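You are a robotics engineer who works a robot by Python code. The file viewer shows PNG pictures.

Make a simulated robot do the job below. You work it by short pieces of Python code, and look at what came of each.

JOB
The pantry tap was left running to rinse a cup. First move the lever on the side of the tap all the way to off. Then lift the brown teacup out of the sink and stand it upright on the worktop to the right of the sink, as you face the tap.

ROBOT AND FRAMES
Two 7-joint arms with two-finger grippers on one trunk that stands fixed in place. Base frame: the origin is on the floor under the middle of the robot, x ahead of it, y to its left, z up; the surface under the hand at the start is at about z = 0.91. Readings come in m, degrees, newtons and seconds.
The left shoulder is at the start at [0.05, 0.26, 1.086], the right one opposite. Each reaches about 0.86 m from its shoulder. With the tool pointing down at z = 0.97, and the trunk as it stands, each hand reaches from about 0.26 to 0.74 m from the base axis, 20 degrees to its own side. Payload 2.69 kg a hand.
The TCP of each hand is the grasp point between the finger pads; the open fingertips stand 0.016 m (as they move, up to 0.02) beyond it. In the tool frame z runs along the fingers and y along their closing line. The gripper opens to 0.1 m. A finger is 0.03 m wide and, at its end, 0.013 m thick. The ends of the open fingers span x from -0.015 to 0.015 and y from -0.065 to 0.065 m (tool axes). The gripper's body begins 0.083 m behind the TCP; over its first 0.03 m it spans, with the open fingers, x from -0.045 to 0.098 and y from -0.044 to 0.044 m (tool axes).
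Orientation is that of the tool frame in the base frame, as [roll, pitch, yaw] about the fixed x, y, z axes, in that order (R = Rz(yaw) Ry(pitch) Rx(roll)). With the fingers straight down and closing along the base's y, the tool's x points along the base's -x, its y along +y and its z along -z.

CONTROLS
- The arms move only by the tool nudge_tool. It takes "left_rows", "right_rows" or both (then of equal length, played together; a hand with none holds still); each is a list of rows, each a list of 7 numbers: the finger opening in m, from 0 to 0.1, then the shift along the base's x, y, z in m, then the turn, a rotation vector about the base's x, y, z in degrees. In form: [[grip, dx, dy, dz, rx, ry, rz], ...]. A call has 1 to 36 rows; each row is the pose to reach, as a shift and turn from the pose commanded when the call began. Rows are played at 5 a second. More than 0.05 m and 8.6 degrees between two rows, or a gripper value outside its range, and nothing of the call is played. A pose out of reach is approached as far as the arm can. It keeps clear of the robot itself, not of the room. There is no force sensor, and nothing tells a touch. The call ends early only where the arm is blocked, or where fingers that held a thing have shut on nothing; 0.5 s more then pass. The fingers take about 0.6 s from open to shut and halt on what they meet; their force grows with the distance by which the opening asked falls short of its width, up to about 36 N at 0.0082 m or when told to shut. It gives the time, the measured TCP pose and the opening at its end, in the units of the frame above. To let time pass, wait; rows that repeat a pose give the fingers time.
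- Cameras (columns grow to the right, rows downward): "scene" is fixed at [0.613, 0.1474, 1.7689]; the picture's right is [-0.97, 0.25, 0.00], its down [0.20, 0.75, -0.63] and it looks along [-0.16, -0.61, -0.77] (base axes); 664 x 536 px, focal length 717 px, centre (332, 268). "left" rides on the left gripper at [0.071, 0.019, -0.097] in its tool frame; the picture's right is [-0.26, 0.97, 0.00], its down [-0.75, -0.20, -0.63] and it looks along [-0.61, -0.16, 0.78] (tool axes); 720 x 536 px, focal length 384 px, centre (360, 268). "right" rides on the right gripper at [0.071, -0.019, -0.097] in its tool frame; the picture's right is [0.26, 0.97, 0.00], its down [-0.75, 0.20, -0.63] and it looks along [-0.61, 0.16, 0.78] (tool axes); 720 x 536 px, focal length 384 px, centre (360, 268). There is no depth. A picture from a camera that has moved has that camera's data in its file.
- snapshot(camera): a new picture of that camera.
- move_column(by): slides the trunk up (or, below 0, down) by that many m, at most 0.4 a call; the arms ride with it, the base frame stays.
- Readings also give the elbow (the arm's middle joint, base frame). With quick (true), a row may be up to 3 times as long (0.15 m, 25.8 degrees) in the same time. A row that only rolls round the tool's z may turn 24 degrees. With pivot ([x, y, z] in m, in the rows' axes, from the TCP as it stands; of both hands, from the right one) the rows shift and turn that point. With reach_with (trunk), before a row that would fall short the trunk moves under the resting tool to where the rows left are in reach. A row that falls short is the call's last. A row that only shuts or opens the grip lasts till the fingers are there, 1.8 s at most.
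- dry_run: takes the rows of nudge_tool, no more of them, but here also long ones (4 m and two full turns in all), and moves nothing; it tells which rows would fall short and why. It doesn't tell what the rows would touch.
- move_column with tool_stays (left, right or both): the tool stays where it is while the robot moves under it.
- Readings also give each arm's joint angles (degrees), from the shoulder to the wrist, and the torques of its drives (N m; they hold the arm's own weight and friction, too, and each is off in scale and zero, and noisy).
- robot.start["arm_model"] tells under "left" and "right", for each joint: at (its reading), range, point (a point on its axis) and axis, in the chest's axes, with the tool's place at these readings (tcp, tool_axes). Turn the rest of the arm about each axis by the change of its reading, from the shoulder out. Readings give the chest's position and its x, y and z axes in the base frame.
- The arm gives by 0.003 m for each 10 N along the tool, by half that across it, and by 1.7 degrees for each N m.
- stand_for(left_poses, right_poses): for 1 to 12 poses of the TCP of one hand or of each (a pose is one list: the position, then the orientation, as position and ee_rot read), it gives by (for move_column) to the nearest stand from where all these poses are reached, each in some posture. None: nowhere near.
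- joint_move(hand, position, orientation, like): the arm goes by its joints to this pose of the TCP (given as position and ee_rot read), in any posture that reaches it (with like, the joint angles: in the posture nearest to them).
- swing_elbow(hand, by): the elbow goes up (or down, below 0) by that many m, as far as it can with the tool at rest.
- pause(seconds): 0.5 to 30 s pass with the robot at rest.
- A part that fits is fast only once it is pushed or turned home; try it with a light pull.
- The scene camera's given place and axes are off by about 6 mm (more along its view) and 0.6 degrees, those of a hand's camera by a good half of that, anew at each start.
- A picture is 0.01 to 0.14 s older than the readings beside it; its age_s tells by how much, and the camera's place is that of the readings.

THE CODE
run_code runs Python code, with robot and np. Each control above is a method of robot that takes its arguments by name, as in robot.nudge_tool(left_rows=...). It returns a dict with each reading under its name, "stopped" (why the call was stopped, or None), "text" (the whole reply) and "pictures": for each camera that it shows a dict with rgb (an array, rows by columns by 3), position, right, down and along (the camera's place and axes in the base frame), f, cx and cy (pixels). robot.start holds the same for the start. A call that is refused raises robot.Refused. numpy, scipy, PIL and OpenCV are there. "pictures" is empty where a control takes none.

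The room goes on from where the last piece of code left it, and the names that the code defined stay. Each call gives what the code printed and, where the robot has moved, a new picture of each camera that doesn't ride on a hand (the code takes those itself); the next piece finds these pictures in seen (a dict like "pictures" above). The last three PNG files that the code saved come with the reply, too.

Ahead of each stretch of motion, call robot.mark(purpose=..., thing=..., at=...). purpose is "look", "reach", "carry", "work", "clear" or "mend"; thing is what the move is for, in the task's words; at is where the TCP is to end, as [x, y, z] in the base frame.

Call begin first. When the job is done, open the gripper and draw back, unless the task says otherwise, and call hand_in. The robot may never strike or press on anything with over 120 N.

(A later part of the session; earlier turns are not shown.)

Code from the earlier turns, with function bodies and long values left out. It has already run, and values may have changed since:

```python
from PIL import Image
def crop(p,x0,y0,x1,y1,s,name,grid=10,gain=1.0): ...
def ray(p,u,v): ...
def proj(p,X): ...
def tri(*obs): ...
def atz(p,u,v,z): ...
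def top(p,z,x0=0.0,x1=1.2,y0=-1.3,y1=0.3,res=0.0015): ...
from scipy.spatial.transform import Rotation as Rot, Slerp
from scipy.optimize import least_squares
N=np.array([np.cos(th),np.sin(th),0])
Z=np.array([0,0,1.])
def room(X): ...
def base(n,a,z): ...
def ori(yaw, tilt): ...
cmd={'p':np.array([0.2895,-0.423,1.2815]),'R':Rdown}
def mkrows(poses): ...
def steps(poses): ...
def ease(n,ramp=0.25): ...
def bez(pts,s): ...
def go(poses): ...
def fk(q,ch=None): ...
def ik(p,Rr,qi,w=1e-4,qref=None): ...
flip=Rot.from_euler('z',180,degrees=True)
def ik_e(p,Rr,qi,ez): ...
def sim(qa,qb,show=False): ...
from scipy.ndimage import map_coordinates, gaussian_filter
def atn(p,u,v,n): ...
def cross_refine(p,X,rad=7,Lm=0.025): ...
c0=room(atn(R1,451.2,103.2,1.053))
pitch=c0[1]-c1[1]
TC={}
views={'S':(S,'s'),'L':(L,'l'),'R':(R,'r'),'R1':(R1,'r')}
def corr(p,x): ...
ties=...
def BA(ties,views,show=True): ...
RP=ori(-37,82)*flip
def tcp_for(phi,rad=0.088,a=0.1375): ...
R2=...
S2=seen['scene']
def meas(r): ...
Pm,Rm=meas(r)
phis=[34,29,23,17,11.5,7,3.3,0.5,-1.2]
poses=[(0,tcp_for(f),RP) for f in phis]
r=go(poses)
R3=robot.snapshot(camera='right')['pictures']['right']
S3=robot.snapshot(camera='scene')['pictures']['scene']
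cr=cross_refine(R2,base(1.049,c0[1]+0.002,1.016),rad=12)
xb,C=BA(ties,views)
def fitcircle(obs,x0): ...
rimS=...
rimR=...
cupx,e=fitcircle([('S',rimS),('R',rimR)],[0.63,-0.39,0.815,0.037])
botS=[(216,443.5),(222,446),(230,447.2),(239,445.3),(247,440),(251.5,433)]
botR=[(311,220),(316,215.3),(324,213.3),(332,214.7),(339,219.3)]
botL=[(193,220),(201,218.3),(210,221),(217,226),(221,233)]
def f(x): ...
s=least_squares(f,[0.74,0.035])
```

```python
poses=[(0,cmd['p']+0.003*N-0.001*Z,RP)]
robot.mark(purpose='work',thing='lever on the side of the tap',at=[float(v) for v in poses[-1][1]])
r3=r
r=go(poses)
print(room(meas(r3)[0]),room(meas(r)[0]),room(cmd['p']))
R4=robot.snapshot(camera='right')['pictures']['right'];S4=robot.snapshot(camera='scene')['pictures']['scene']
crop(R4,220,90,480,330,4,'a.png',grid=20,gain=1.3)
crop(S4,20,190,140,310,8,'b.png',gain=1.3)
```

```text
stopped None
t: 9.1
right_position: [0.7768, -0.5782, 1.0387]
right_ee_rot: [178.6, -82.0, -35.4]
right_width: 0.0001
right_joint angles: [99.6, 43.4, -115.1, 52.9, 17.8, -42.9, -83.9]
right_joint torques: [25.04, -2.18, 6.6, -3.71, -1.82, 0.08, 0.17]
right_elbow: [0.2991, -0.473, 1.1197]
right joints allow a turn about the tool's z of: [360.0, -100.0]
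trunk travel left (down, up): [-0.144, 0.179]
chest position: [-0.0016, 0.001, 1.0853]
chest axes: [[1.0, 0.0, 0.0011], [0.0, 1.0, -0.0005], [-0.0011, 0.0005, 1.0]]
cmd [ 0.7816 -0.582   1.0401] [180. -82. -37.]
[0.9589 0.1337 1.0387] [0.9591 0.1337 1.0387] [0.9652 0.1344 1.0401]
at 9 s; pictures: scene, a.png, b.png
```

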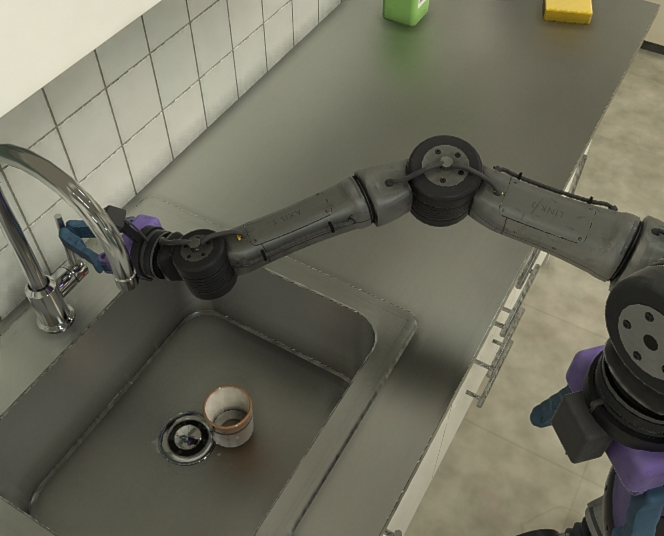

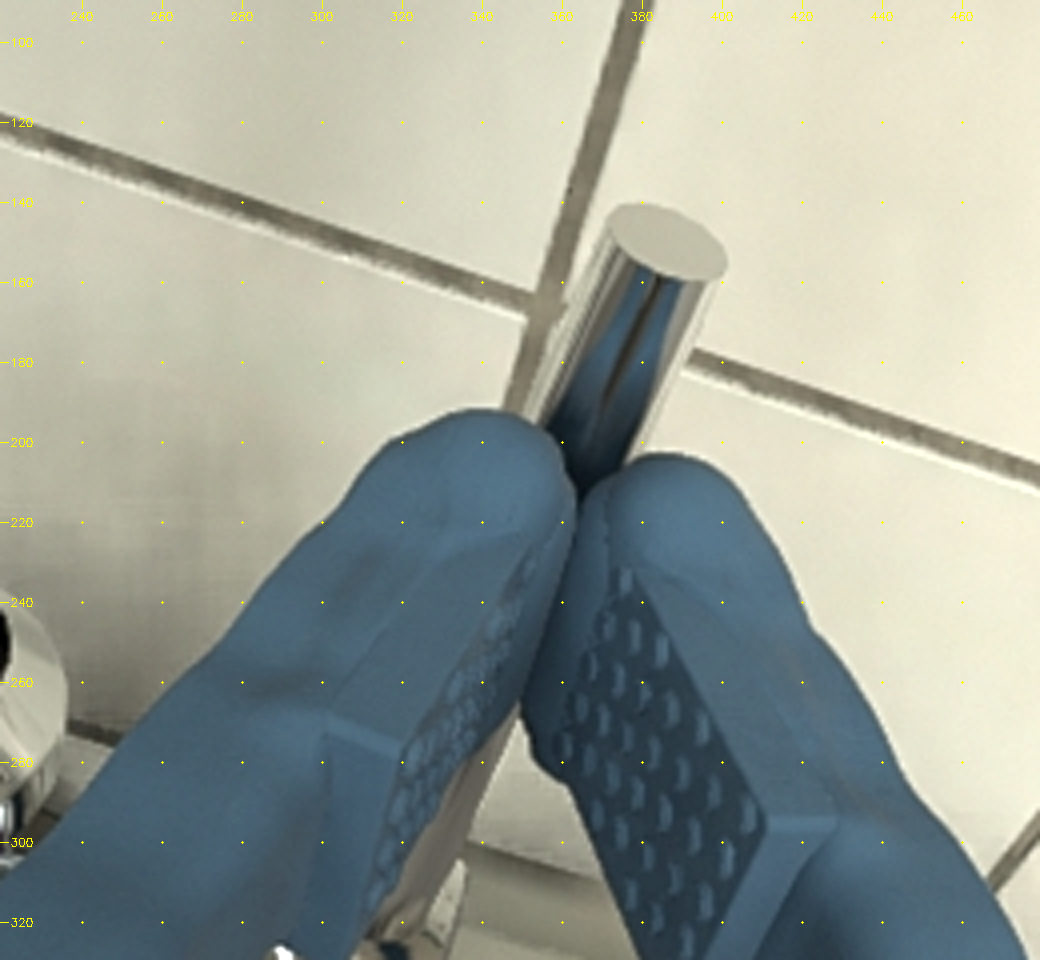

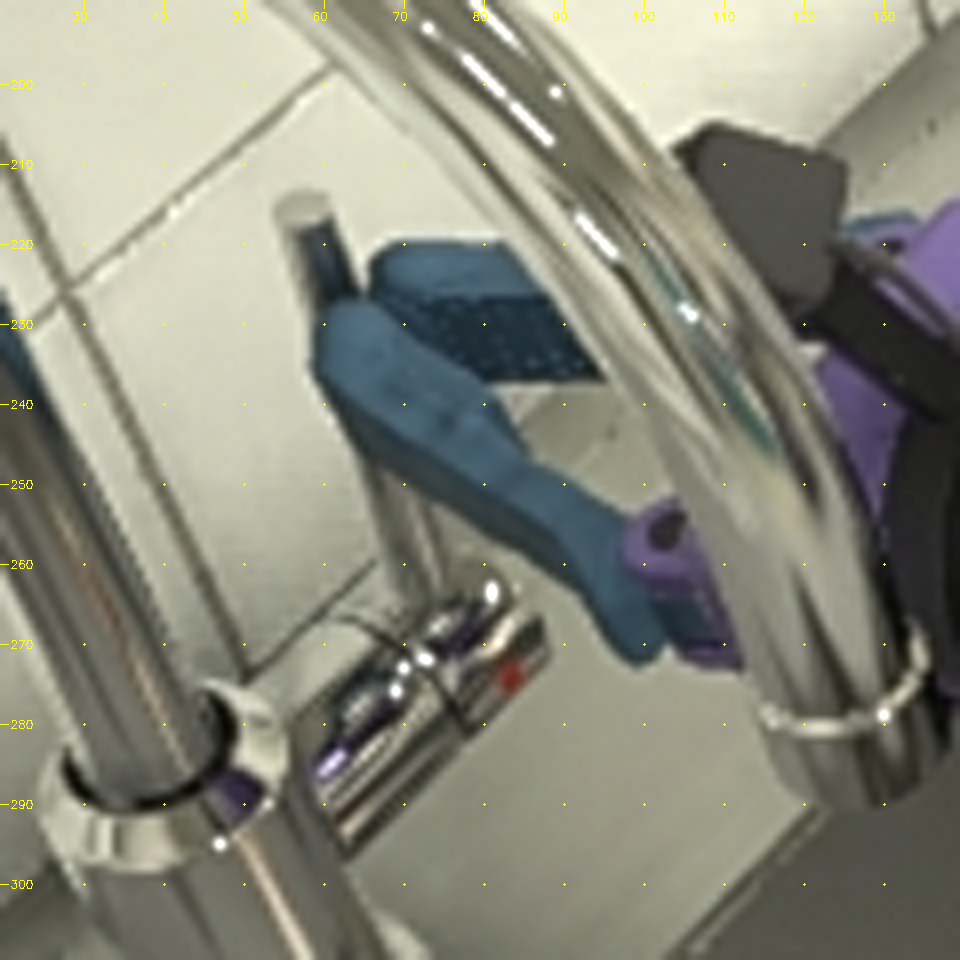

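```python
def boxpts(x,y,z,n=5): return np.array([[a,b,c] for a in np.linspace(*x,n) for b in np.linspace(*y,n) for c in np.linspace(*z,n)])
def handpts(g): return np.vstack([boxpts((-.015,.015),(-g/2-.016,-g/2),(-.02,.018),3),boxpts((-.015,.015),(g/2,g/2+.016),(-.02,.018),3),boxpts((-.015,.015),(-.055,.055),(-.083,-.05),3),boxpts((-.045,.098),(-.044,.044),(-.125,-.083)),boxpts((-.065,.045),(-.05,.05),(-.25,-.125))])
spout=np.array([[0.885+0.097*np.cos(t),0.2,1.135+0.097*np.sin(t)] for t in np.linspace(0,np.pi,25)]+[[0.788,0.2,z] for z in (1.125,1.11)]+[[0.982,0.2,z] for z in np.linspace(.92,1.13,15)])
def clear(poses):
    for g,p,Rr in poses:
        H=np.array([room(x) for x in p+Rr.apply(handpts(g))])
        ds=np.linalg.norm(H[:,None]-spout[None],axis=2).min()-0.014
        ins=np.minimum.reduce([H[:,0]-0.58,0.925-H[:,0],H[:,1]-0.0,0.41-H[:,1]]); up=H[:,2]-0.918
        dk=np.where((ins>0)&(up>0),np.hypot(ins,up),np.maximum(ins,up)).min()
        print(round(g,3),room(p).round(3),'spout %.3f sink %.3f'%(ds,dk))
RG=ori(-14,22)*flip
cupc=base(0.719,0.1585,0.792)
preg=cupc-RG.apply([0,0,0.085])
sl=Slerp([0,1],Rot.concatenate([cmd['R'],RG]))
ss=ease(16,0.25)
def sm(x): x=np.clip(x,0,1);return x*x*(3-2*x)
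tt=(np.arange(16)+1)/16
rs=np.r_[0,0,ease(14,0.3)]
poses=[(0.1*float(np.clip((t-0.5)/0.25,0,1)),bez([cmd['p'],base(0.83,0.105,1.04),base(0.68,0.115,0.99),preg],s),sl(min(1,w))) for s,t,w in zip(ss,tt,rs)]
print(steps(poses));clear(poses)
d=robot.dry_run(right_rows=mkrows(poses+[(0.1,cupc,RG),(0.1,base(0.69,0.09,1.0),ori(-22,22)*flip),(0.1,base(0.77,-0.19,1.0),ori(-48,22)*flip),(0.1,base(0.77,-0.19,.965),ori(-48,22)*flip)]));print(d['text'])
```

```text
(np.float64(0.034016547073192696), np.float64(6.5112189830507035))
0.0 [0.961 0.133 1.04 ] spout 0.028 sink 0.100
0.0 [0.948 0.131 1.04 ] spout 0.026 sink 0.098
0.0 [0.927 0.127 1.039] spout 0.029 sink 0.096
0.0 [0.897 0.123 1.036] spout 0.032 sink 0.094
0.0 [0.864 0.119 1.03 ] spout 0.032 sink 0.094
0.0 [0.832 0.117 1.023] spout 0.033 sink 0.095
0.0 [0.801 0.117 1.013] spout 0.039 sink 0.098
0.0 [0.773 0.117 1.   ] spout 0.048 sink 0.100
0.025 [0.749 0.119 0.985] spout 0.056 sink 0.093
0.05 [0.727 0.122 0.968] spout 0.064 sink 0.086
0.075 [0.71  0.125 0.948] spout 0.074 sink 0.070
0.1 [0.698 0.13  0.925] spout 0.084 sink 0.055
0.1 [0.692 0.135 0.903] spout 0.088 sink 0.041
0.1 [0.691 0.139 0.885] spout 0.091 sink 0.033
0.1 [0.691 0.141 0.875] spout 0.095 sink 0.030
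0.1 [0.692 0.142 0.871] spout 0.096 sink 0.029
every row is in reach
at 9 s; pictures: scene
```

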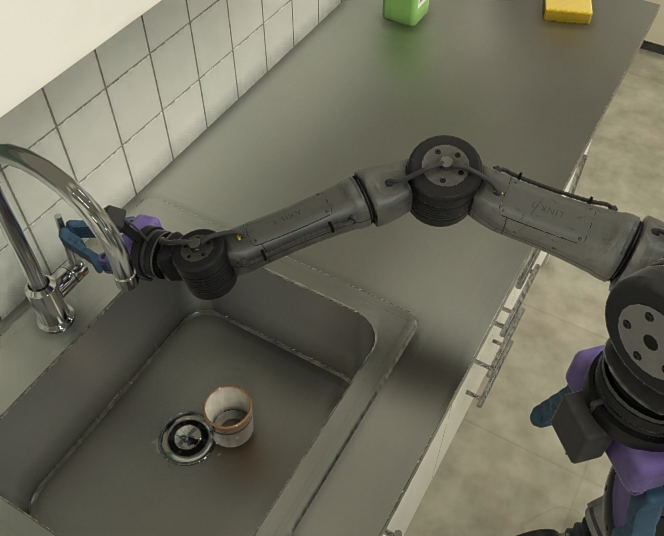

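```python
for uv in [(374,340),(345,391),(300,468),(262,528),(300,287),(230,253),(352,309),(70,345)]: print(uv,room(atz(C['S'],*uv,0.917)))
RG=ori(-18,13)*flip
preg=cupc-RG.apply([0,0,0.08])
sl=Slerp([0,1],Rot.concatenate([cmd['R'],RG]))
poses=[(0.1*float(np.clip((t-0.5)/0.25,0,1)),bez([cmd['p'],base(0.82,0.095,1.04),base(0.68,0.11,0.98),preg],s),sl(min(1,w))) for s,t,w in zip(ss,tt,rs)]
print(steps(poses));clear(poses+[(0.1,cupc,RG)])
d=robot.dry_run(right_rows=mkrows(poses+[(0.1,cupc,RG),(0.1,base(0.69,0.09,1.0),ori(-26,13)*flip),(0.1,base(0.77,-0.19,1.0),ori(-48,13)*flip),(0.1,base(0.77,-0.19,.965),ori(-48,13)*flip)]));print(d['text'])
```

```text
(374, 340) [0.5587 0.007  0.917 ]
(345, 391) [0.5547 0.0989 0.917 ]
(300, 468) [0.5507 0.2218 0.917 ]
(262, 528) [0.551  0.3077 0.917 ]
(300, 287) [ 0.6986 -0.0223  0.917 ]
(230, 253) [ 0.8279 -0.0256  0.917 ]
(352, 309) [ 0.6116 -0.0252  0.917 ]
(70, 345) [0.9253 0.2261 0.917 ]
(np.float64(0.03486402880951585), np.float64(7.263808581945898))
0.0 [0.961 0.133 1.04 ] spout 0.028 sink 0.100
0.0 [0.947 0.13  1.04 ] spout 0.027 sink 0.098
0.0 [0.925 0.125 1.038] spout 0.031 sink 0.095
0.0 [0.894 0.119 1.035] spout 0.036 sink 0.093
0.0 [0.86  0.115 1.029] spout 0.036 sink 0.093
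0.0 [0.828 0.112 1.02 ] spout 0.036 sink 0.096
0.0 [0.798 0.111 1.009] spout 0.040 sink 0.101
0.0 [0.771 0.112 0.996] spout 0.044 sink 0.103
0.025 [0.748 0.115 0.981] spout 0.047 sink 0.097
0.05 [0.728 0.12  0.963] spout 0.052 sink 0.083
0.075 [0.714 0.125 0.943] spout 0.062 sink 0.073
0.1 [0.704 0.132 0.921] spout 0.065 sink 0.065
0.1 [0.701 0.14  0.9  ] spout 0.068 sink 0.057
0.1 [0.701 0.146 0.883] spout 0.077 sink 0.052
0.1 [0.702 0.149 0.873] spout 0.084 sink 0.052
0.1 [0.703 0.15  0.87 ] spout 0.087 sink 0.052
0.1 [0.719 0.158 0.792] spout 0.099 sink 0.031
every row is in reach
at 9 s; pictures: scene
```

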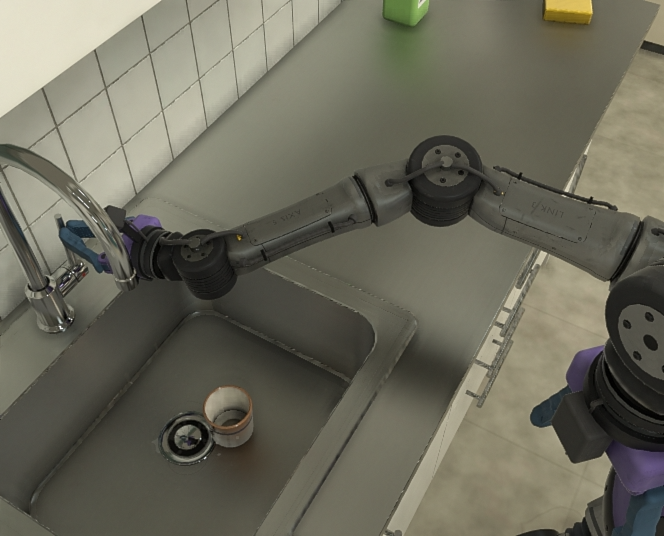

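```python
robot.mark(purpose='reach',thing='brown teacup',at=[float(v) for v in cupc])
r=go(poses)
R5=robot.snapshot(camera='right')['pictures']['right']
crop(R5,0,0,720,536,2,'a.png',grid=40,gain=1.2)
```

```text
stopped None
t: 12.7
right_position: [0.6055, -0.3851, 0.8696]
right_ee_rot: [-180.0, -12.8, -17.9]
right_width: 0.1
right_joint angles: [102.6, 49.5, -112.9, 79.5, 91.0, -69.9, -132.0]
right_joint torques: [18.42, -2.42, 6.65, -0.71, -0.32, 0.15, 0.17]
right_elbow: [0.2742, -0.5, 1.1292]
right joints allow a turn about the tool's z of: [300.0, -40.0]
trunk travel left (down, up): [-0.144, 0.179]
chest position: [-0.0011, 0.0004, 1.0862]
chest axes: [[1.0, 0.0, 0.0], [0.0, 1.0, 0.0], [0.0, 0.0, 1.0]]
cmd [ 0.6061 -0.3864  0.8699] [180. -13. -18.]
at 13 s; pictures: scene, a.png
```

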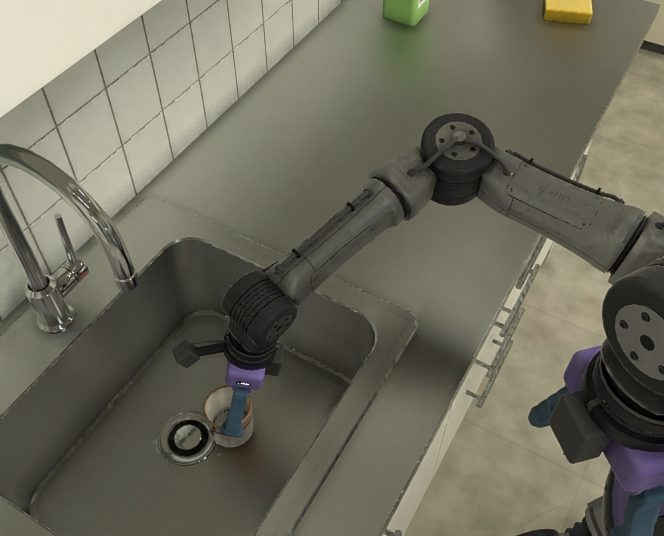

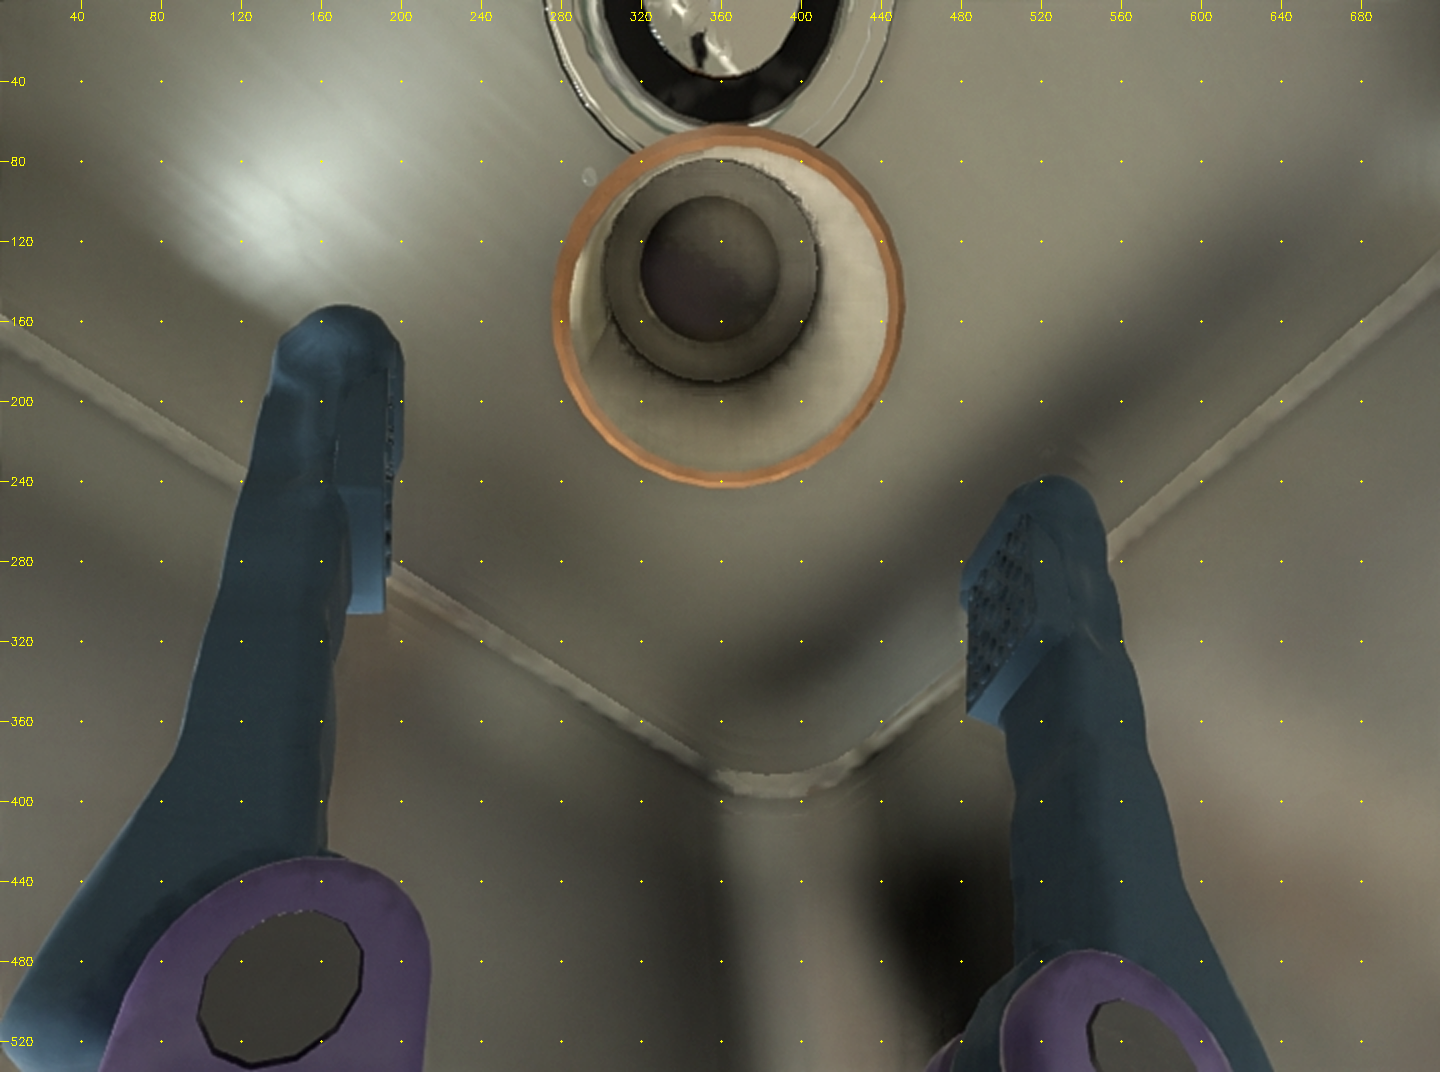

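```python
S5=seen['scene']
def rimpts(p,c,rmax=200):
    im=p['rgb'].astype(float); m=(im[...,0]-im[...,2])/(im.sum(2)+20)
    m=(im[...,0]-im[...,1])/(im[...,0]+10)
    out=[]
    for t in np.linspace(0,2*np.pi,48,endpoint=False):
        rr=np.arange(20,rmax,0.25);u=c[0]+rr*np.cos(t);v=c[1]+rr*np.sin(t)
        val=map_coordinates(m,[v,u],order=1);k=np.where(val>0.16)[0]
        if len(k)>8: out.append((u[k[-1]],v[k[-1]]))
    return out
rim5=rimpts(R5,(364,152),110);print(len(rim5))
views['R5']=(R5,'r');C['R5']=corr(R5,xb[12:18])
cupx,e=fitcircle([('S',rimS),('R',rimR),('R5',rim5)],cupx);print(cupx,room(cupx[:3]),e)
def f(x): return [(np.linalg.norm(atz(C['R5'],u,v,cupx[2])[:2]-x[:2])-x[2])*1000 for u,v in rim5]
s=least_squares(f,[.62,-.39,.036]);c5=np.r_[s.x[:2],cupx[2]];print(s.x,room(c5),np.abs(s.fun).max())
ties['rim']=ties['rim'][:2]+[('R5',*proj(C['R5'],c5),1.0)]
xb,C=BA(ties,views)
cupx,e=fitcircle([('S',rimS),('R',rimR),('R5',rim5)],cupx);print(cupx,room(cupx[:3]),e)
# drain's outer edge
dS=[(157.8,441),(162,426),(175,414.5),(192,410.5),(214,446),(202,459),(185,464.5),(168,460)]
d5=[(271,3),(280,31),(296,57),(314,76),(412,73),(430,51),(441,25),(447,2)]
dR=[(293.3,250),(296,241),(297,259),(304,265),(315,268.5)]
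dx,e=fitcircle([('S',dS),('R5',d5),('R',dR)],[.7,-.4,.735,.045]);print(dx,e)
for k,pts in dict(S=[(136,194),(341,1)],R1=[(408,202.5),(498,236.5),(587,270)],R2=[(460,266),(577,303)]).items():
    print(k,[room(atn(C[k],u,v,xb[18])) for u,v in pts])
print(tri((C['S'],417,318),(C['R'],353,91.5)))
```

```text
48
[ 0.6236 -0.3936  0.8197  0.0367] [0.7204 0.1577 0.8197] [-1.9 -2.  -1.5 -0.9  0.3  1.1  1.5  0.9  0.7  1.1 -0.2 -1.4 -2.7 -3.4
 -1.9 -0.3 -0.3  1.2  2.   1.9  1.5  0.2 -1.3 -1.6  1.   0.8  1.   0.8
  0.7  0.5  0.4  0.5  0.3  0.1  0.1 -0.3 -0.2 -0.4 -0.4 -0.6 -0.5 -0.5
 -0.6 -0.5 -0.7 -0.6 -0.7 -0.7 -0.7 -0.7 -0.5 -0.6 -0.3 -0.4 -0.2 -0.
  0.1  0.1  0.1  0.6  0.9  0.4  0.6  0.8  0.9  1.   0.9  1.   0.8  0.8
  1.   0.9]
[ 0.624  -0.3944  0.0368] [0.7212 0.1573 0.8197] 0.40537982641751513
rms 0.6742324986621357
[[ 0.0013 -0.0011  0.0096  0.0352  0.3196  0.0025]
 [-0.0005  0.0007  0.0028 -0.0412 -0.3579 -0.1279]
 [-0.0005  0.0011  0.0006  0.2696  0.6638  0.1252]]
wall [  1.043    0.0459   1.019    0.0992   0.1076 -44.7818]
tip [0.9271 0.1348 1.0525] [0.0011 0.0008 0.001 ]
red [0.9641 0.142  0.9542] [0.0025 0.0016 0.0021]
collar [0.9786 0.1999 0.995 ] [0.0021 0.0012 0.0016]
hubend [0.9744 0.13   0.9666] [0.0057 0.003  0.0042]
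rim [0.72   0.1578 0.8179] [0.0007 0.0008 0.0015]
drain [0.7752 0.2007 0.7361] [0.0019 0.0023 0.004 ]
fl [0.7955 0.1308 1.0569] [0.0017 0.0017 0.0022]
fr [0.8205 0.0171 1.0552] [0.0016 0.0061 0.0053]
cl [0.9151 0.1437 1.0275] [0.0027 0.0036 0.0039]
tip2 [0.9803 0.1331 1.0651] [0.0015 0.0018 0.0015]
[ 0.6237 -0.393   0.82    0.0363] [0.72   0.1581 0.82  ] [-0.4 -0.5 -0.2 -0.1  0.3  0.5  0.7 -0.1 -0.   0.9  0.4 -0.3 -1.  -1.7
 -0.6  0.3 -0.3  0.4  0.8  0.8  0.7 -0.1 -0.7 -0.3  0.4  0.2  0.4  0.2
  0.2  0.1  0.   0.2  0.1  0.   0.1 -0.3 -0.1 -0.1 -0.1 -0.3 -0.2 -0.1
 -0.2 -0.  -0.3 -0.2 -0.3 -0.4 -0.4 -0.4 -0.3 -0.4 -0.1 -0.3 -0.1 -0.1
 -0.  -0.1 -0.2  0.3  0.5  0.   0.1  0.3  0.3  0.4  0.3  0.3  0.2  0.2
  0.4  0.2]
[ 0.6923 -0.4006  0.7406  0.0453] [-0.   0.4 -0.2 -0.3 -0.1 -0.1  0.1  0.2  0.6 -0.1 -0.8 -0.3  0.7  0.6
  0.1  0.7 -0.4 -0.3 -0.9 -0.5  0.7]
S [array([ 1.043 , -0.0563,  0.9119]), array([ 1.043 , -0.7591,  0.9094])]
R1 [array([1.043 , 0.0409, 0.9135]), array([ 1.043 , -0.0578,  0.9134]), array([ 1.043 , -0.1567,  0.9134])]
R2 [array([1.043 , 0.0441, 0.9151]), array([ 1.043 , -0.0565,  0.9153])]
(array([ 0.3319, -0.4136,  0.9105]), [array([-0.9, -0.4]), array([ 0.9, -0.8])])
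at 13 s; pictures: none, as the robot has not moved
```

```python
cupc=np.array([0.6237,-0.3935,0.792])
poses=[(0.1,cmd['p']+(cupc-cmd['p'])*s,RG) for s in ease(6,0.4)]+[(0.082,cupc,RG),(0.066,cupc,RG)]
robot.mark(purpose='reach',thing='brown teacup',at=[float(v) for v in cupc])
r=go(poses);rg=r
R6=robot.snapshot(camera='right')['pictures']['right']
crop(R6,0,0,720,536,2,'a.png',grid=40,gain=1.2)
```

```text
stopped None
t: 15.2
right_position: [0.624, -0.3929, 0.7931]
right_ee_rot: [179.9, -12.8, -18.0]
right_width: 0.0736
right_joint angles: [93.2, 45.6, -113.2, 71.4, 89.5, -61.9, -134.3]
right_joint torques: [19.07, -2.08, 6.41, -1.19, -0.19, 0.22, 0.12]
right_elbow: [0.2914, -0.4823, 1.095]
right joints allow a turn about the tool's z of: [300.0, -30.0]
trunk travel left (down, up): [-0.144, 0.179]
chest position: [0.0014, 0.0006, 1.0864]
chest axes: [[1.0, 0.0, -0.0001], [0.0, 1.0, 0.0], [0.0001, 0.0, 1.0]]
cmd [ 0.6237 -0.3935  0.792 ] [180. -13. -18.]
at 15 s; pictures: scene, a.png
```

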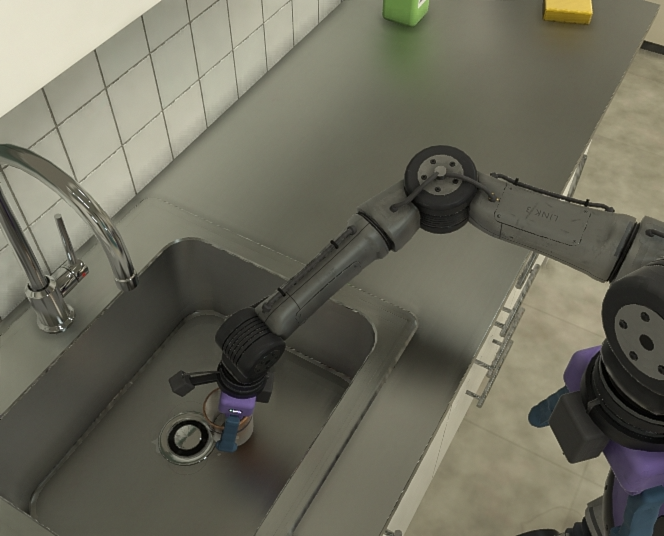

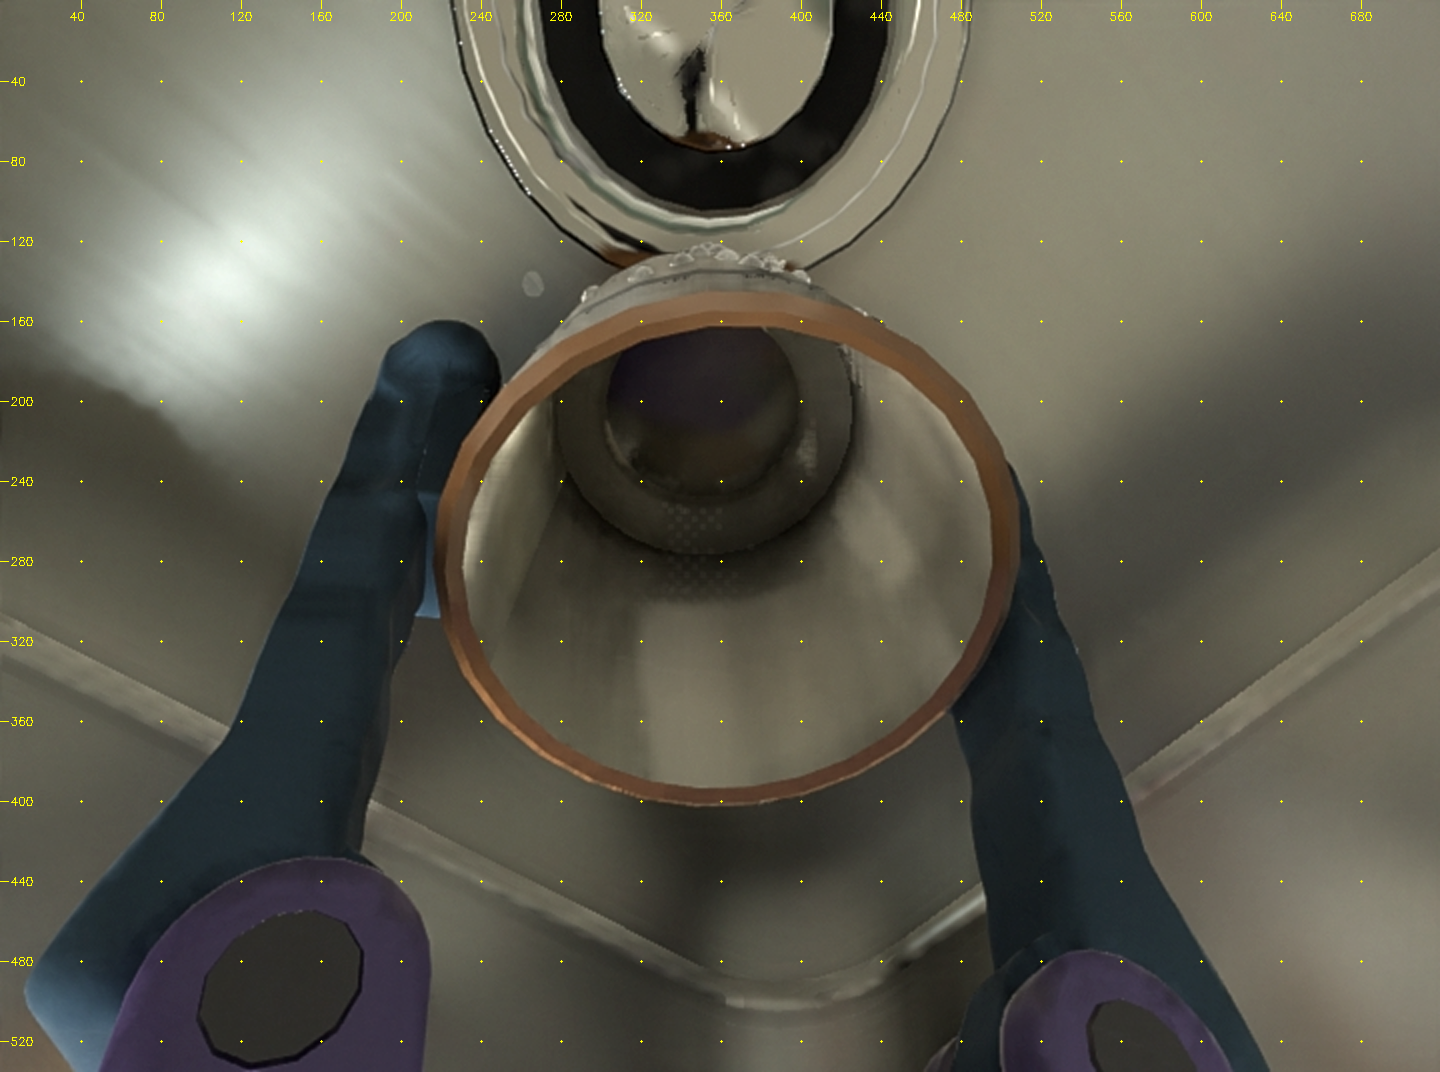

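```python
C['R6']=corr(R6,xb[12:18])
d6=[(226.5,2),(229.5,22),(245,67),(264,98),(283,120),(299,133),(410,131),(428,118),(447,97),(467,65),(483,20)]
print(fitcircle([('S',dS),('R5',d5),('R',dR),('R6',d6)],[.7,-.4,.735,.045]))
print('drop on the floor',tri((C['R5'],294.3,87.7),(C['R6'],266,141),(C['S'],218.5,454)))
rim6=rimpts(R6,(364,275),165);print(fitcircle([('R5',rim5),('R6',rim6)],cupx)[0])
def arcpath(ctrl,ss):
    u=np.linspace(0,1,400);P=np.array([bez(ctrl,x) for x in u]);l=np.r_[0,np.cumsum(np.linalg.norm(np.diff(P,axis=0),axis=1))]
    return [bez(ctrl,np.interp(s*l[-1],l,u)) for s in ss]
RPl=ori(-46,13)*flip
above=base(0.785,-0.185,0.985)
ss=ease(20,0.25)
ps=arcpath([cupc,base(0.715,0.15,0.93),base(0.67,0.12,1.07),base(0.77,-0.10,1.03),base(0.785,-0.185,1.06),above],ss)
sl=Slerp([0,1],Rot.concatenate([RG,RPl]))
poses=[(0.066,p,sl(float(sm((s-0.05)/0.85)))) for p,s in zip(ps,ss)]
print(steps(poses));clear(poses)
d=robot.dry_run(right_rows=mkrows(poses+[(0.066,above-0.025*Z,RPl)]));print(d['text'])
```

```text
(array([ 0.6926, -0.4008,  0.7402,  0.0453]), array([-0.2,  0.3, -0.2, -0.2,  0.1,  0. ,  0.1,  0. ,  0.9,  0.2, -0.4,
        0. ,  0.9,  0.7,  0.1,  0.6, -0.5, -0.5, -1. , -0.5,  0.8,  0.1,
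       -0.2, -0.8, -0.8, -0. ,  0.6, -0.5, -0.5, -0.7, -0.1,  1.4]))
drop on the floor (array([ 0.6514, -0.3613,  0.7377]), [array([0.4, 0.3]), array([0. , 1.2]), array([-0.4,  0.2])])
[ 0.6242 -0.3936  0.8205  0.0364]
(np.float64(0.03506722327922987), np.float64(3.2860965993471667))
0.066 [0.72  0.158 0.795] spout 0.097 sink 0.033
0.066 [0.72  0.157 0.806] spout 0.092 sink 0.036
0.066 [0.718 0.155 0.823] spout 0.086 sink 0.037
0.066 [0.716 0.152 0.848] spout 0.085 sink 0.049
0.066 [0.714 0.146 0.878] spout 0.077 sink 0.066
0.066 [0.711 0.135 0.912] spout 0.048 sink 0.083
0.066 [0.71  0.118 0.943] spout 0.028 sink 0.069
0.066 [0.712 0.096 0.97 ] spout 0.033 sink 0.056
0.066 [0.716 0.069 0.992] spout 0.056 sink 0.056
0.066 [0.722 0.039 1.008] spout 0.089 sink 0.070
0.066 [0.73  0.007 1.021] spout 0.125 sink 0.082
0.066 [ 0.738 -0.026  1.029] spout 0.162 sink 0.090
0.066 [ 0.748 -0.059  1.034] spout 0.195 sink 0.095
0.066 [ 0.758 -0.093  1.035] spout 0.226 sink 0.097
0.066 [ 0.768 -0.126  1.034] spout 0.258 sink 0.095
0.066 [ 0.777 -0.156  1.027] spout 0.287 sink 0.088
0.066 [ 0.783 -0.176  1.014] spout 0.307 sink 0.075
0.066 [ 0.785 -0.183  0.999] spout 0.316 sink 0.060
0.066 [ 0.785 -0.185  0.989] spout 0.318 sink 0.050
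0.066 [ 0.785 -0.185  0.985] spout 0.318 sink 0.046
every row is in reach
at 15 s; pictures: scene
```

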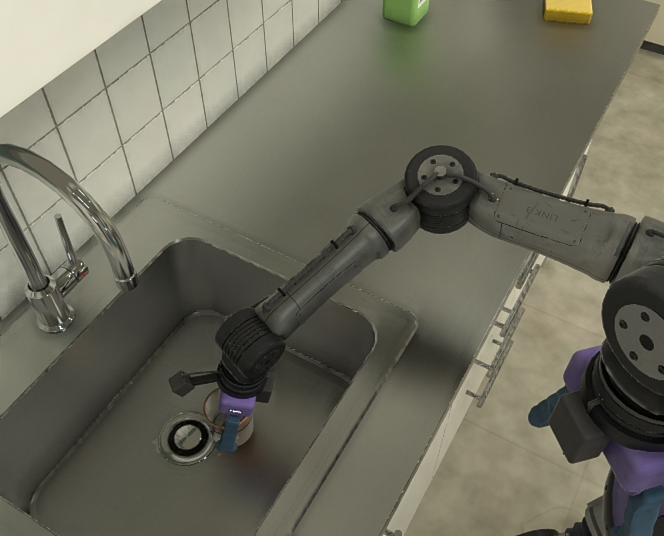

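```python
robot.mark(purpose='carry',thing='brown teacup',at=[float(v) for v in above-0.019*Z])
r=go(poses);ra=r
R7=robot.snapshot(camera='right')['pictures']['right'];S7=robot.snapshot(camera='scene')['pictures']['scene']
crop(R7,0,0,720,536,2,'a.png',grid=40,gain=1.2)
u,v=proj(C['S'],above).astype(int);crop(S7,u-60,v-60,u+60,v+70,7,'b.png',gain=1.3)
```

```text
stopped None
t: 19.6
right_position: [0.4296, -0.6838, 0.9843]
right_ee_rot: [179.9, -13.0, -45.8]
right_width: 0.0736
right_joint angles: [122.1, 85.1, -107.9, 77.6, 81.4, -94.1, -143.2]
right_joint torques: [9.73, -9.63, 7.12, 0.26, -0.19, 0.26, 0.09]
right_elbow: [0.0927, -0.5866, 1.1077]
right joints allow a turn about the tool's z of: [310.0, -20.0]
trunk travel left (down, up): [-0.144, 0.179]
chest position: [-0.0004, -0.0005, 1.0855]
chest axes: [[1.0, 0.0, -0.0001], [0.0, 1.0, 0.0001], [0.0001, -0.0001, 1.0]]
cmd [ 0.429  -0.6829  0.985 ] [180. -13. -46.]
at 20 s; pictures: scene, a.png, b.png
```

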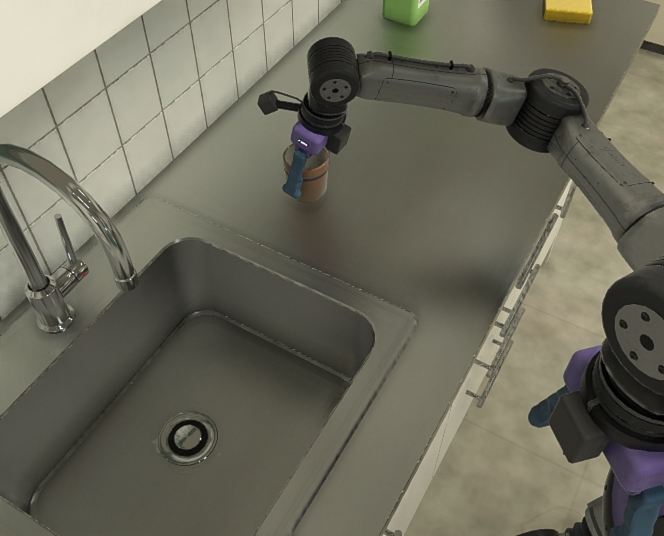

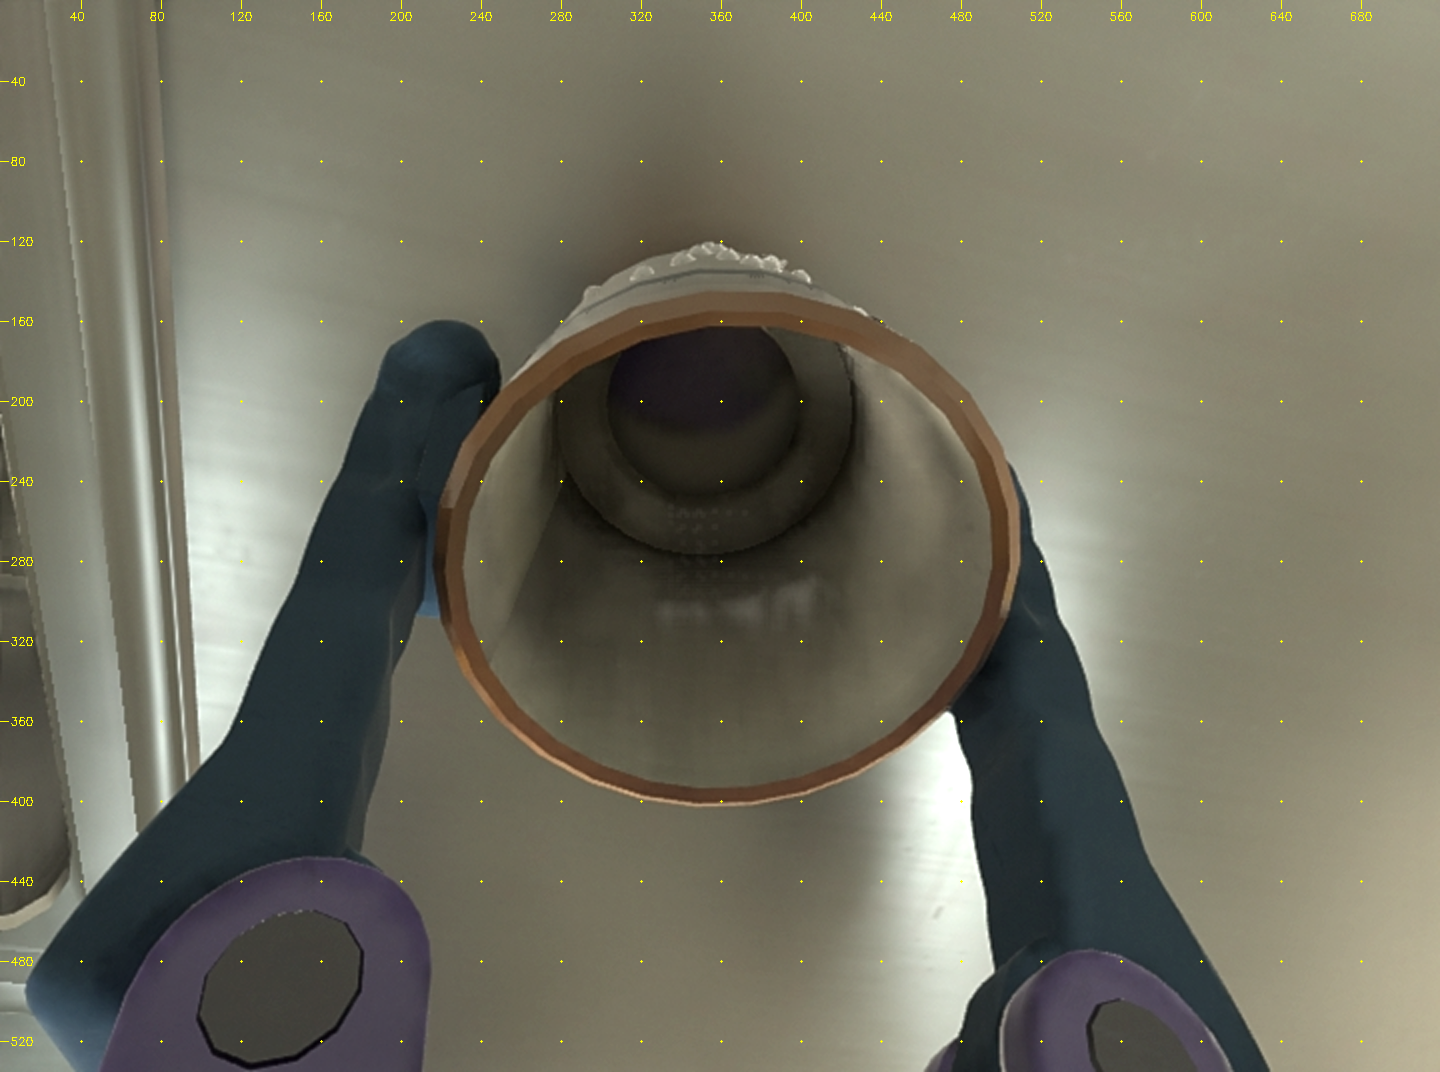

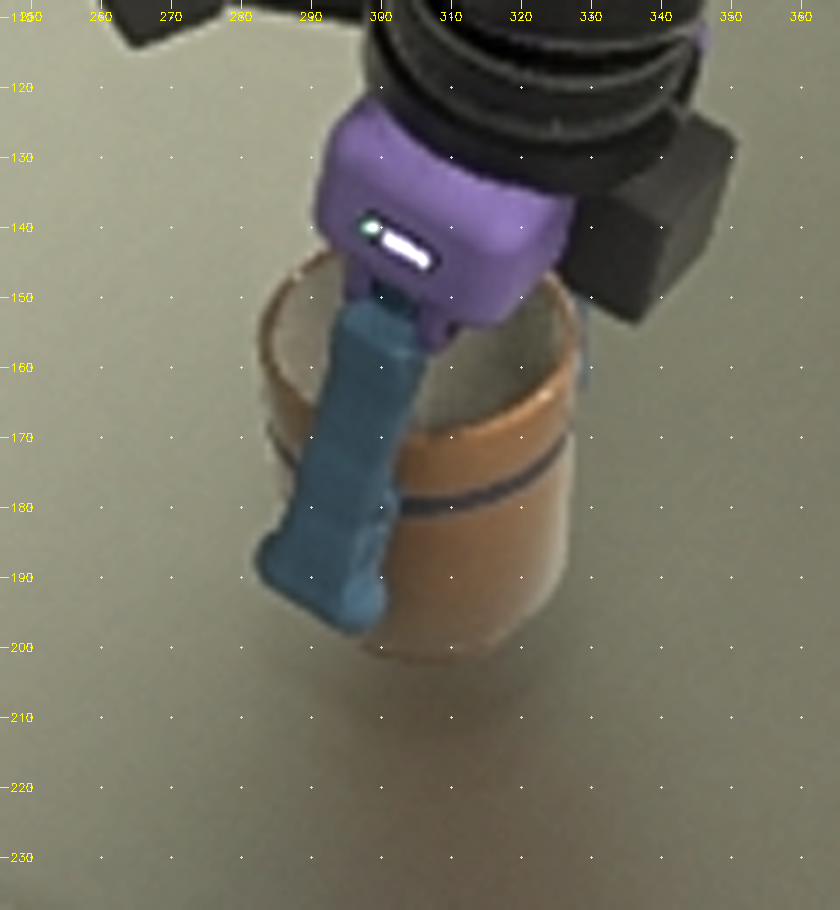

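```python
down=above.copy();down[2]=0.9635
poses=[(0.066,above+(down-above)*s,RPl) for s in (0.3,0.65,0.87,1)]
robot.mark(purpose='carry',thing='brown teacup',at=[float(v) for v in down])
r=go(poses)
R8=robot.snapshot(camera='right')['pictures']['right'];S8=robot.snapshot(camera='scene')['pictures']['scene']
crop(R8,0,0,720,536,2,'a.png',grid=40,gain=1.2)
crop(S8,u-60,v-60,u+60,v+70,7,'b.png',gain=1.3)
```

```text
stopped None
t: 20.7
right_position: [0.4307, -0.6831, 0.9627]
right_ee_rot: [179.9, -13.0, -45.9]
right_width: 0.0736
right_joint angles: [119.7, 86.0, -108.7, 78.8, 81.6, -91.0, -142.4]
right_joint torques: [10.19, -9.02, 7.35, 0.66, -0.23, 0.23, 0.11]
right_elbow: [0.088, -0.5866, 1.1032]
right joints allow a turn about the tool's z of: [310.0, -30.0]
trunk travel left (down, up): [-0.144, 0.179]
chest position: [-0.0004, -0.0005, 1.0854]
chest axes: [[1.0, 0.0, -0.0001], [0.0, 1.0, 0.0001], [0.0001, -0.0001, 1.0]]
cmd [ 0.429  -0.6829  0.9635] [180. -13. -46.]
at 21 s; pictures: scene, a.png, b.png
```

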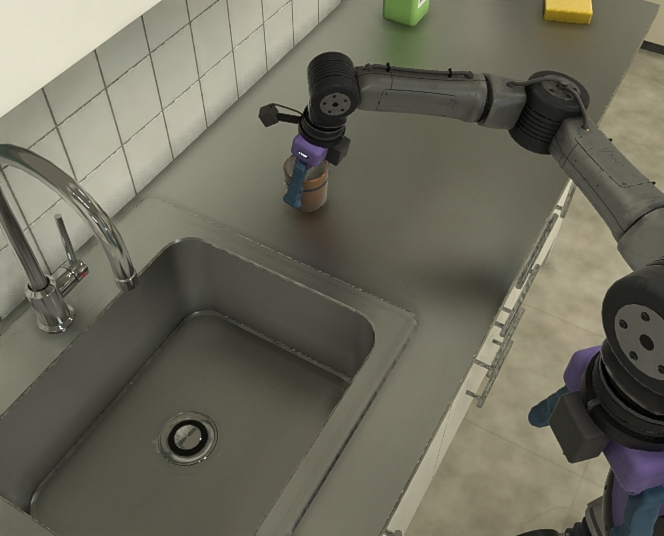

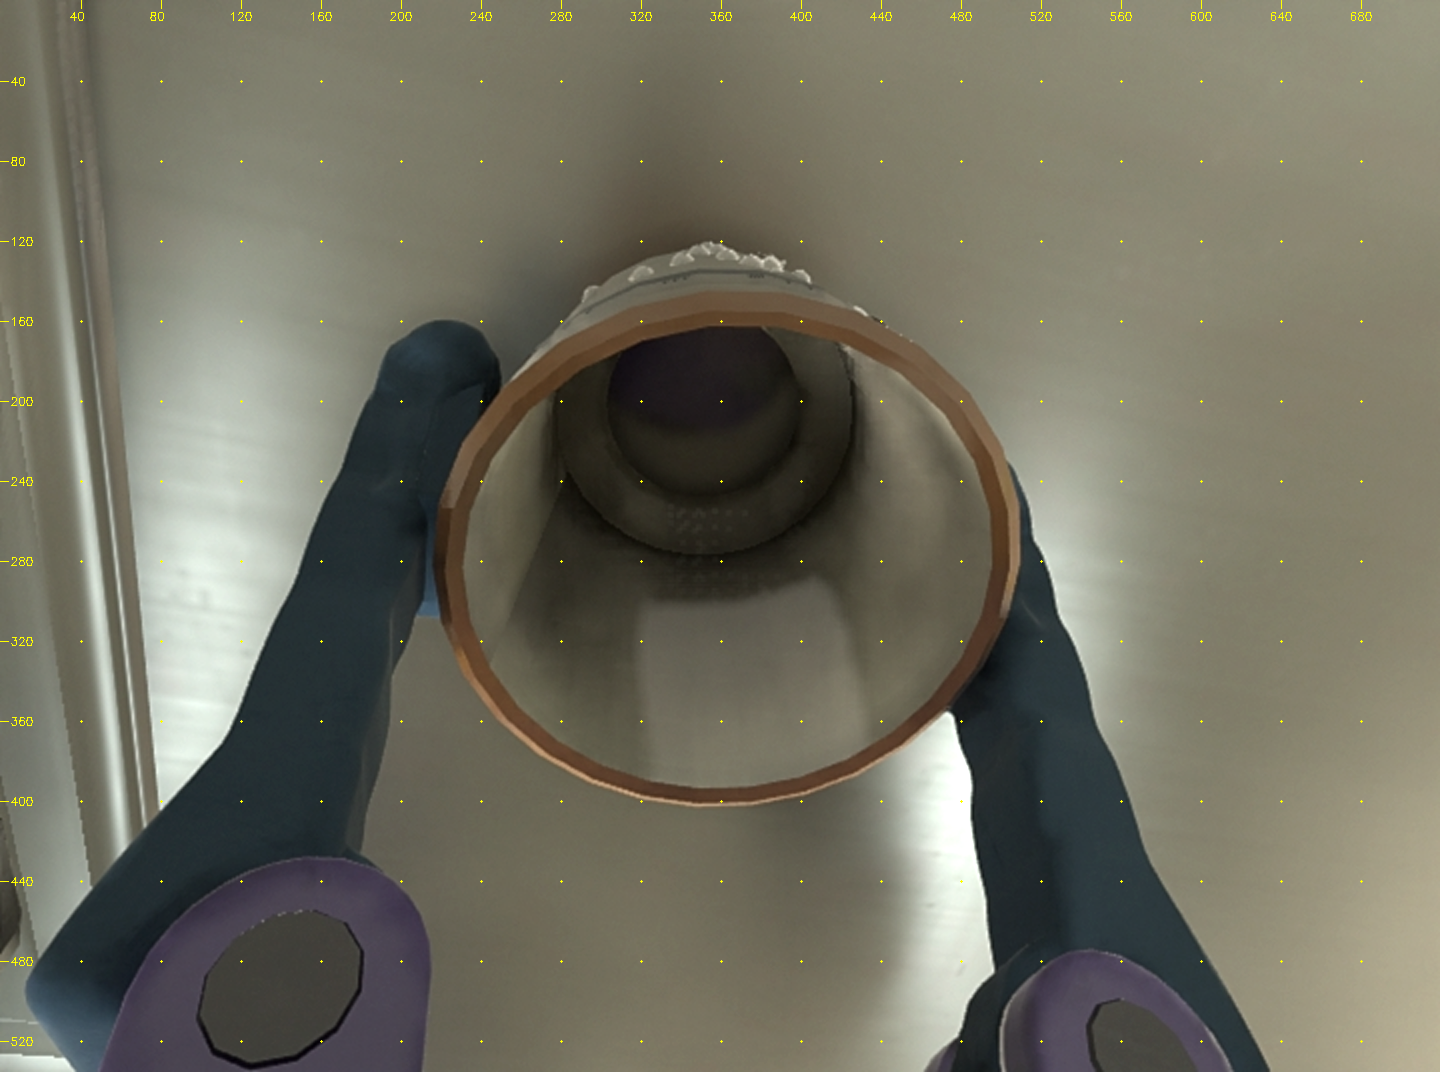

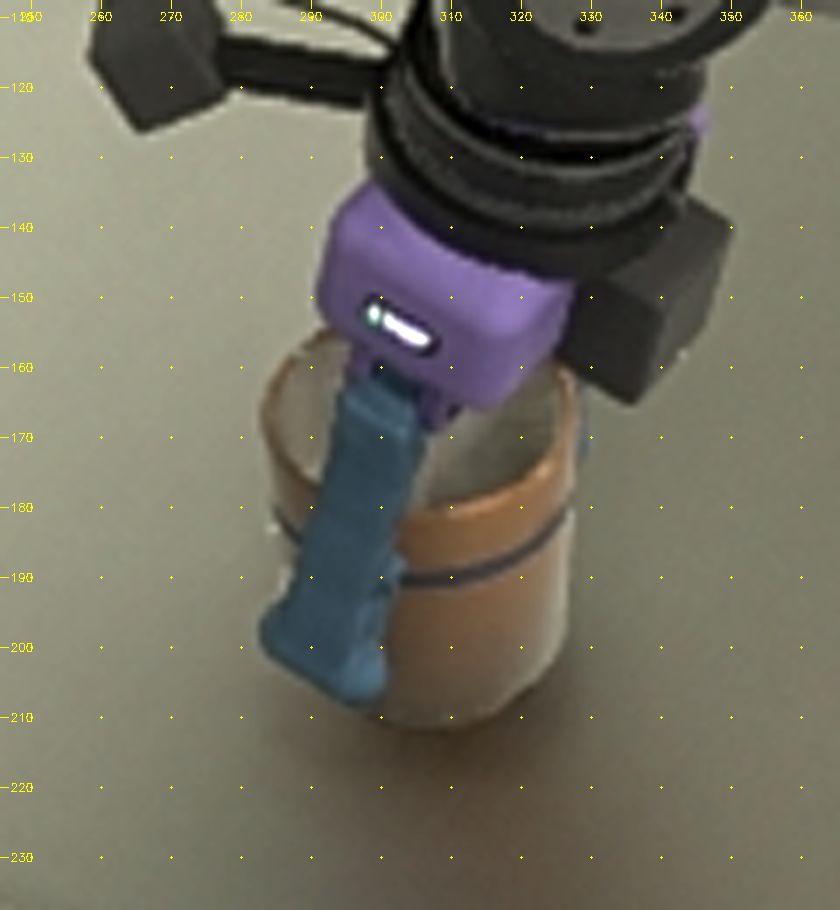

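```python
C['R7']=corr(R7,xb[12:18]);C['R8']=corr(R8,xb[12:18])
for z in (0.900,0.905,0.91,0.915):
    print(z,[ (k,room(atz(C[k],uu,vv,z))[:2].round(4)) for k,uu,vv in [('R7',79,20),('R7',99,370),('R8',48,20),('R8',79,400),('S',390,302.8),('S',260,243.5),('R',330,100)]])
Pm,Rm=meas(r)
cc=Pm+Rm.apply(meas(rg)[1].inv().apply(np.array([0.6242,-0.3936,0.8205])-meas(rg)[0]))
t=np.linspace(0,2*np.pi,90)
for dz,rad in [(0,0.0364),(-0.078,.026),(-0.08,.026),(-0.083,.026)]:
    uv=np.array([proj(C['S'],cc+[rad*np.cos(a),rad*np.sin(a),dz]) for a in t]);print(dz,cc[2]+dz,uv.min(0),uv.max(0))
```

```text
0.9 [('R7', array([ 0.8304, -0.0634])), ('R7', array([ 0.6429, -0.0619])), ('R8', array([ 0.8268, -0.065 ])), ('R8', array([ 0.6395, -0.0629])), ('S', array([ 0.5749, -0.0738])), ('S', array([ 0.8087, -0.0757])), ('R', array([ 0.5577, -0.0646]))]
0.905 [('R7', array([ 0.8305, -0.0661])), ('R7', array([ 0.6478, -0.0646])), ('R8', array([ 0.8269, -0.0679])), ('R8', array([ 0.6451, -0.0659])), ('S', array([ 0.5735, -0.0703])), ('S', array([ 0.806 , -0.0722])), ('R', array([ 0.5568, -0.0656]))]
0.91 [('R7', array([ 0.8306, -0.0688])), ('R7', array([ 0.6526, -0.0673])), ('R8', array([ 0.8271, -0.0709])), ('R8', array([ 0.6506, -0.069 ])), ('S', array([ 0.5721, -0.0668])), ('S', array([ 0.8032, -0.0687])), ('R', array([ 0.5558, -0.0666]))]
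0.915 [('R7', array([ 0.8306, -0.0714])), ('R7', array([ 0.6575, -0.07  ])), ('R8', array([ 0.8272, -0.0739])), ('R8', array([ 0.6562, -0.072 ])), ('S', array([ 0.5707, -0.0633])), ('S', array([ 0.8005, -0.0652])), ('R', array([ 0.5549, -0.0676]))]
0 0.9901012521006045 [282.4464 150.7232] [328.5905 182.1836]
-0.078 0.9121012521006046 [291.0187 190.0899] [322.3084 212.3898]
-0.08 0.9101012521006046 [291.0666 190.9422] [322.3158 213.2367]
-0.083 0.9071012521006045 [291.1383 192.2165] [322.3268 214.503 ]
at 21 s; pictures: none, as the robot has not moved
```

```python
down[2]=0.9592
robot.mark(purpose='carry',thing='brown teacup',at=[float(v) for v in down])
r=go([(0.066,down.copy(),RPl)])
S9=robot.snapshot(camera='scene')['pictures']['scene'];R9=robot.snapshot(camera='right')['pictures']['right']
crop(S9,u-60,v-60,u+60,v+70,7,'b.png',gain=1.3)
```

```text
stopped None
t: 21.2
right_position: [0.4307, -0.683, 0.9626]
right_ee_rot: [179.9, -13.1, -45.9]
right_width: 0.0736
right_joint angles: [119.5, 86.0, -108.6, 78.8, 81.6, -90.7, -142.5]
right_joint torques: [7.61, -8.22, 5.51, 0.86, 0.29, -0.04, 0.16]
right_elbow: [0.088, -0.5866, 1.1032]
right joints allow a turn about the tool's z of: [310.0, -30.0]
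trunk travel left (down, up): [-0.144, 0.179]
chest position: [-0.0009, -0.0, 1.0856]
chest axes: [[1.0, 0.0, 0.0006], [0.0, 1.0, -0.0005], [-0.0006, 0.0005, 1.0]]
cmd [ 0.429  -0.6829  0.9592] [180. -13. -46.]
at 21 s; pictures: scene, b.png
```

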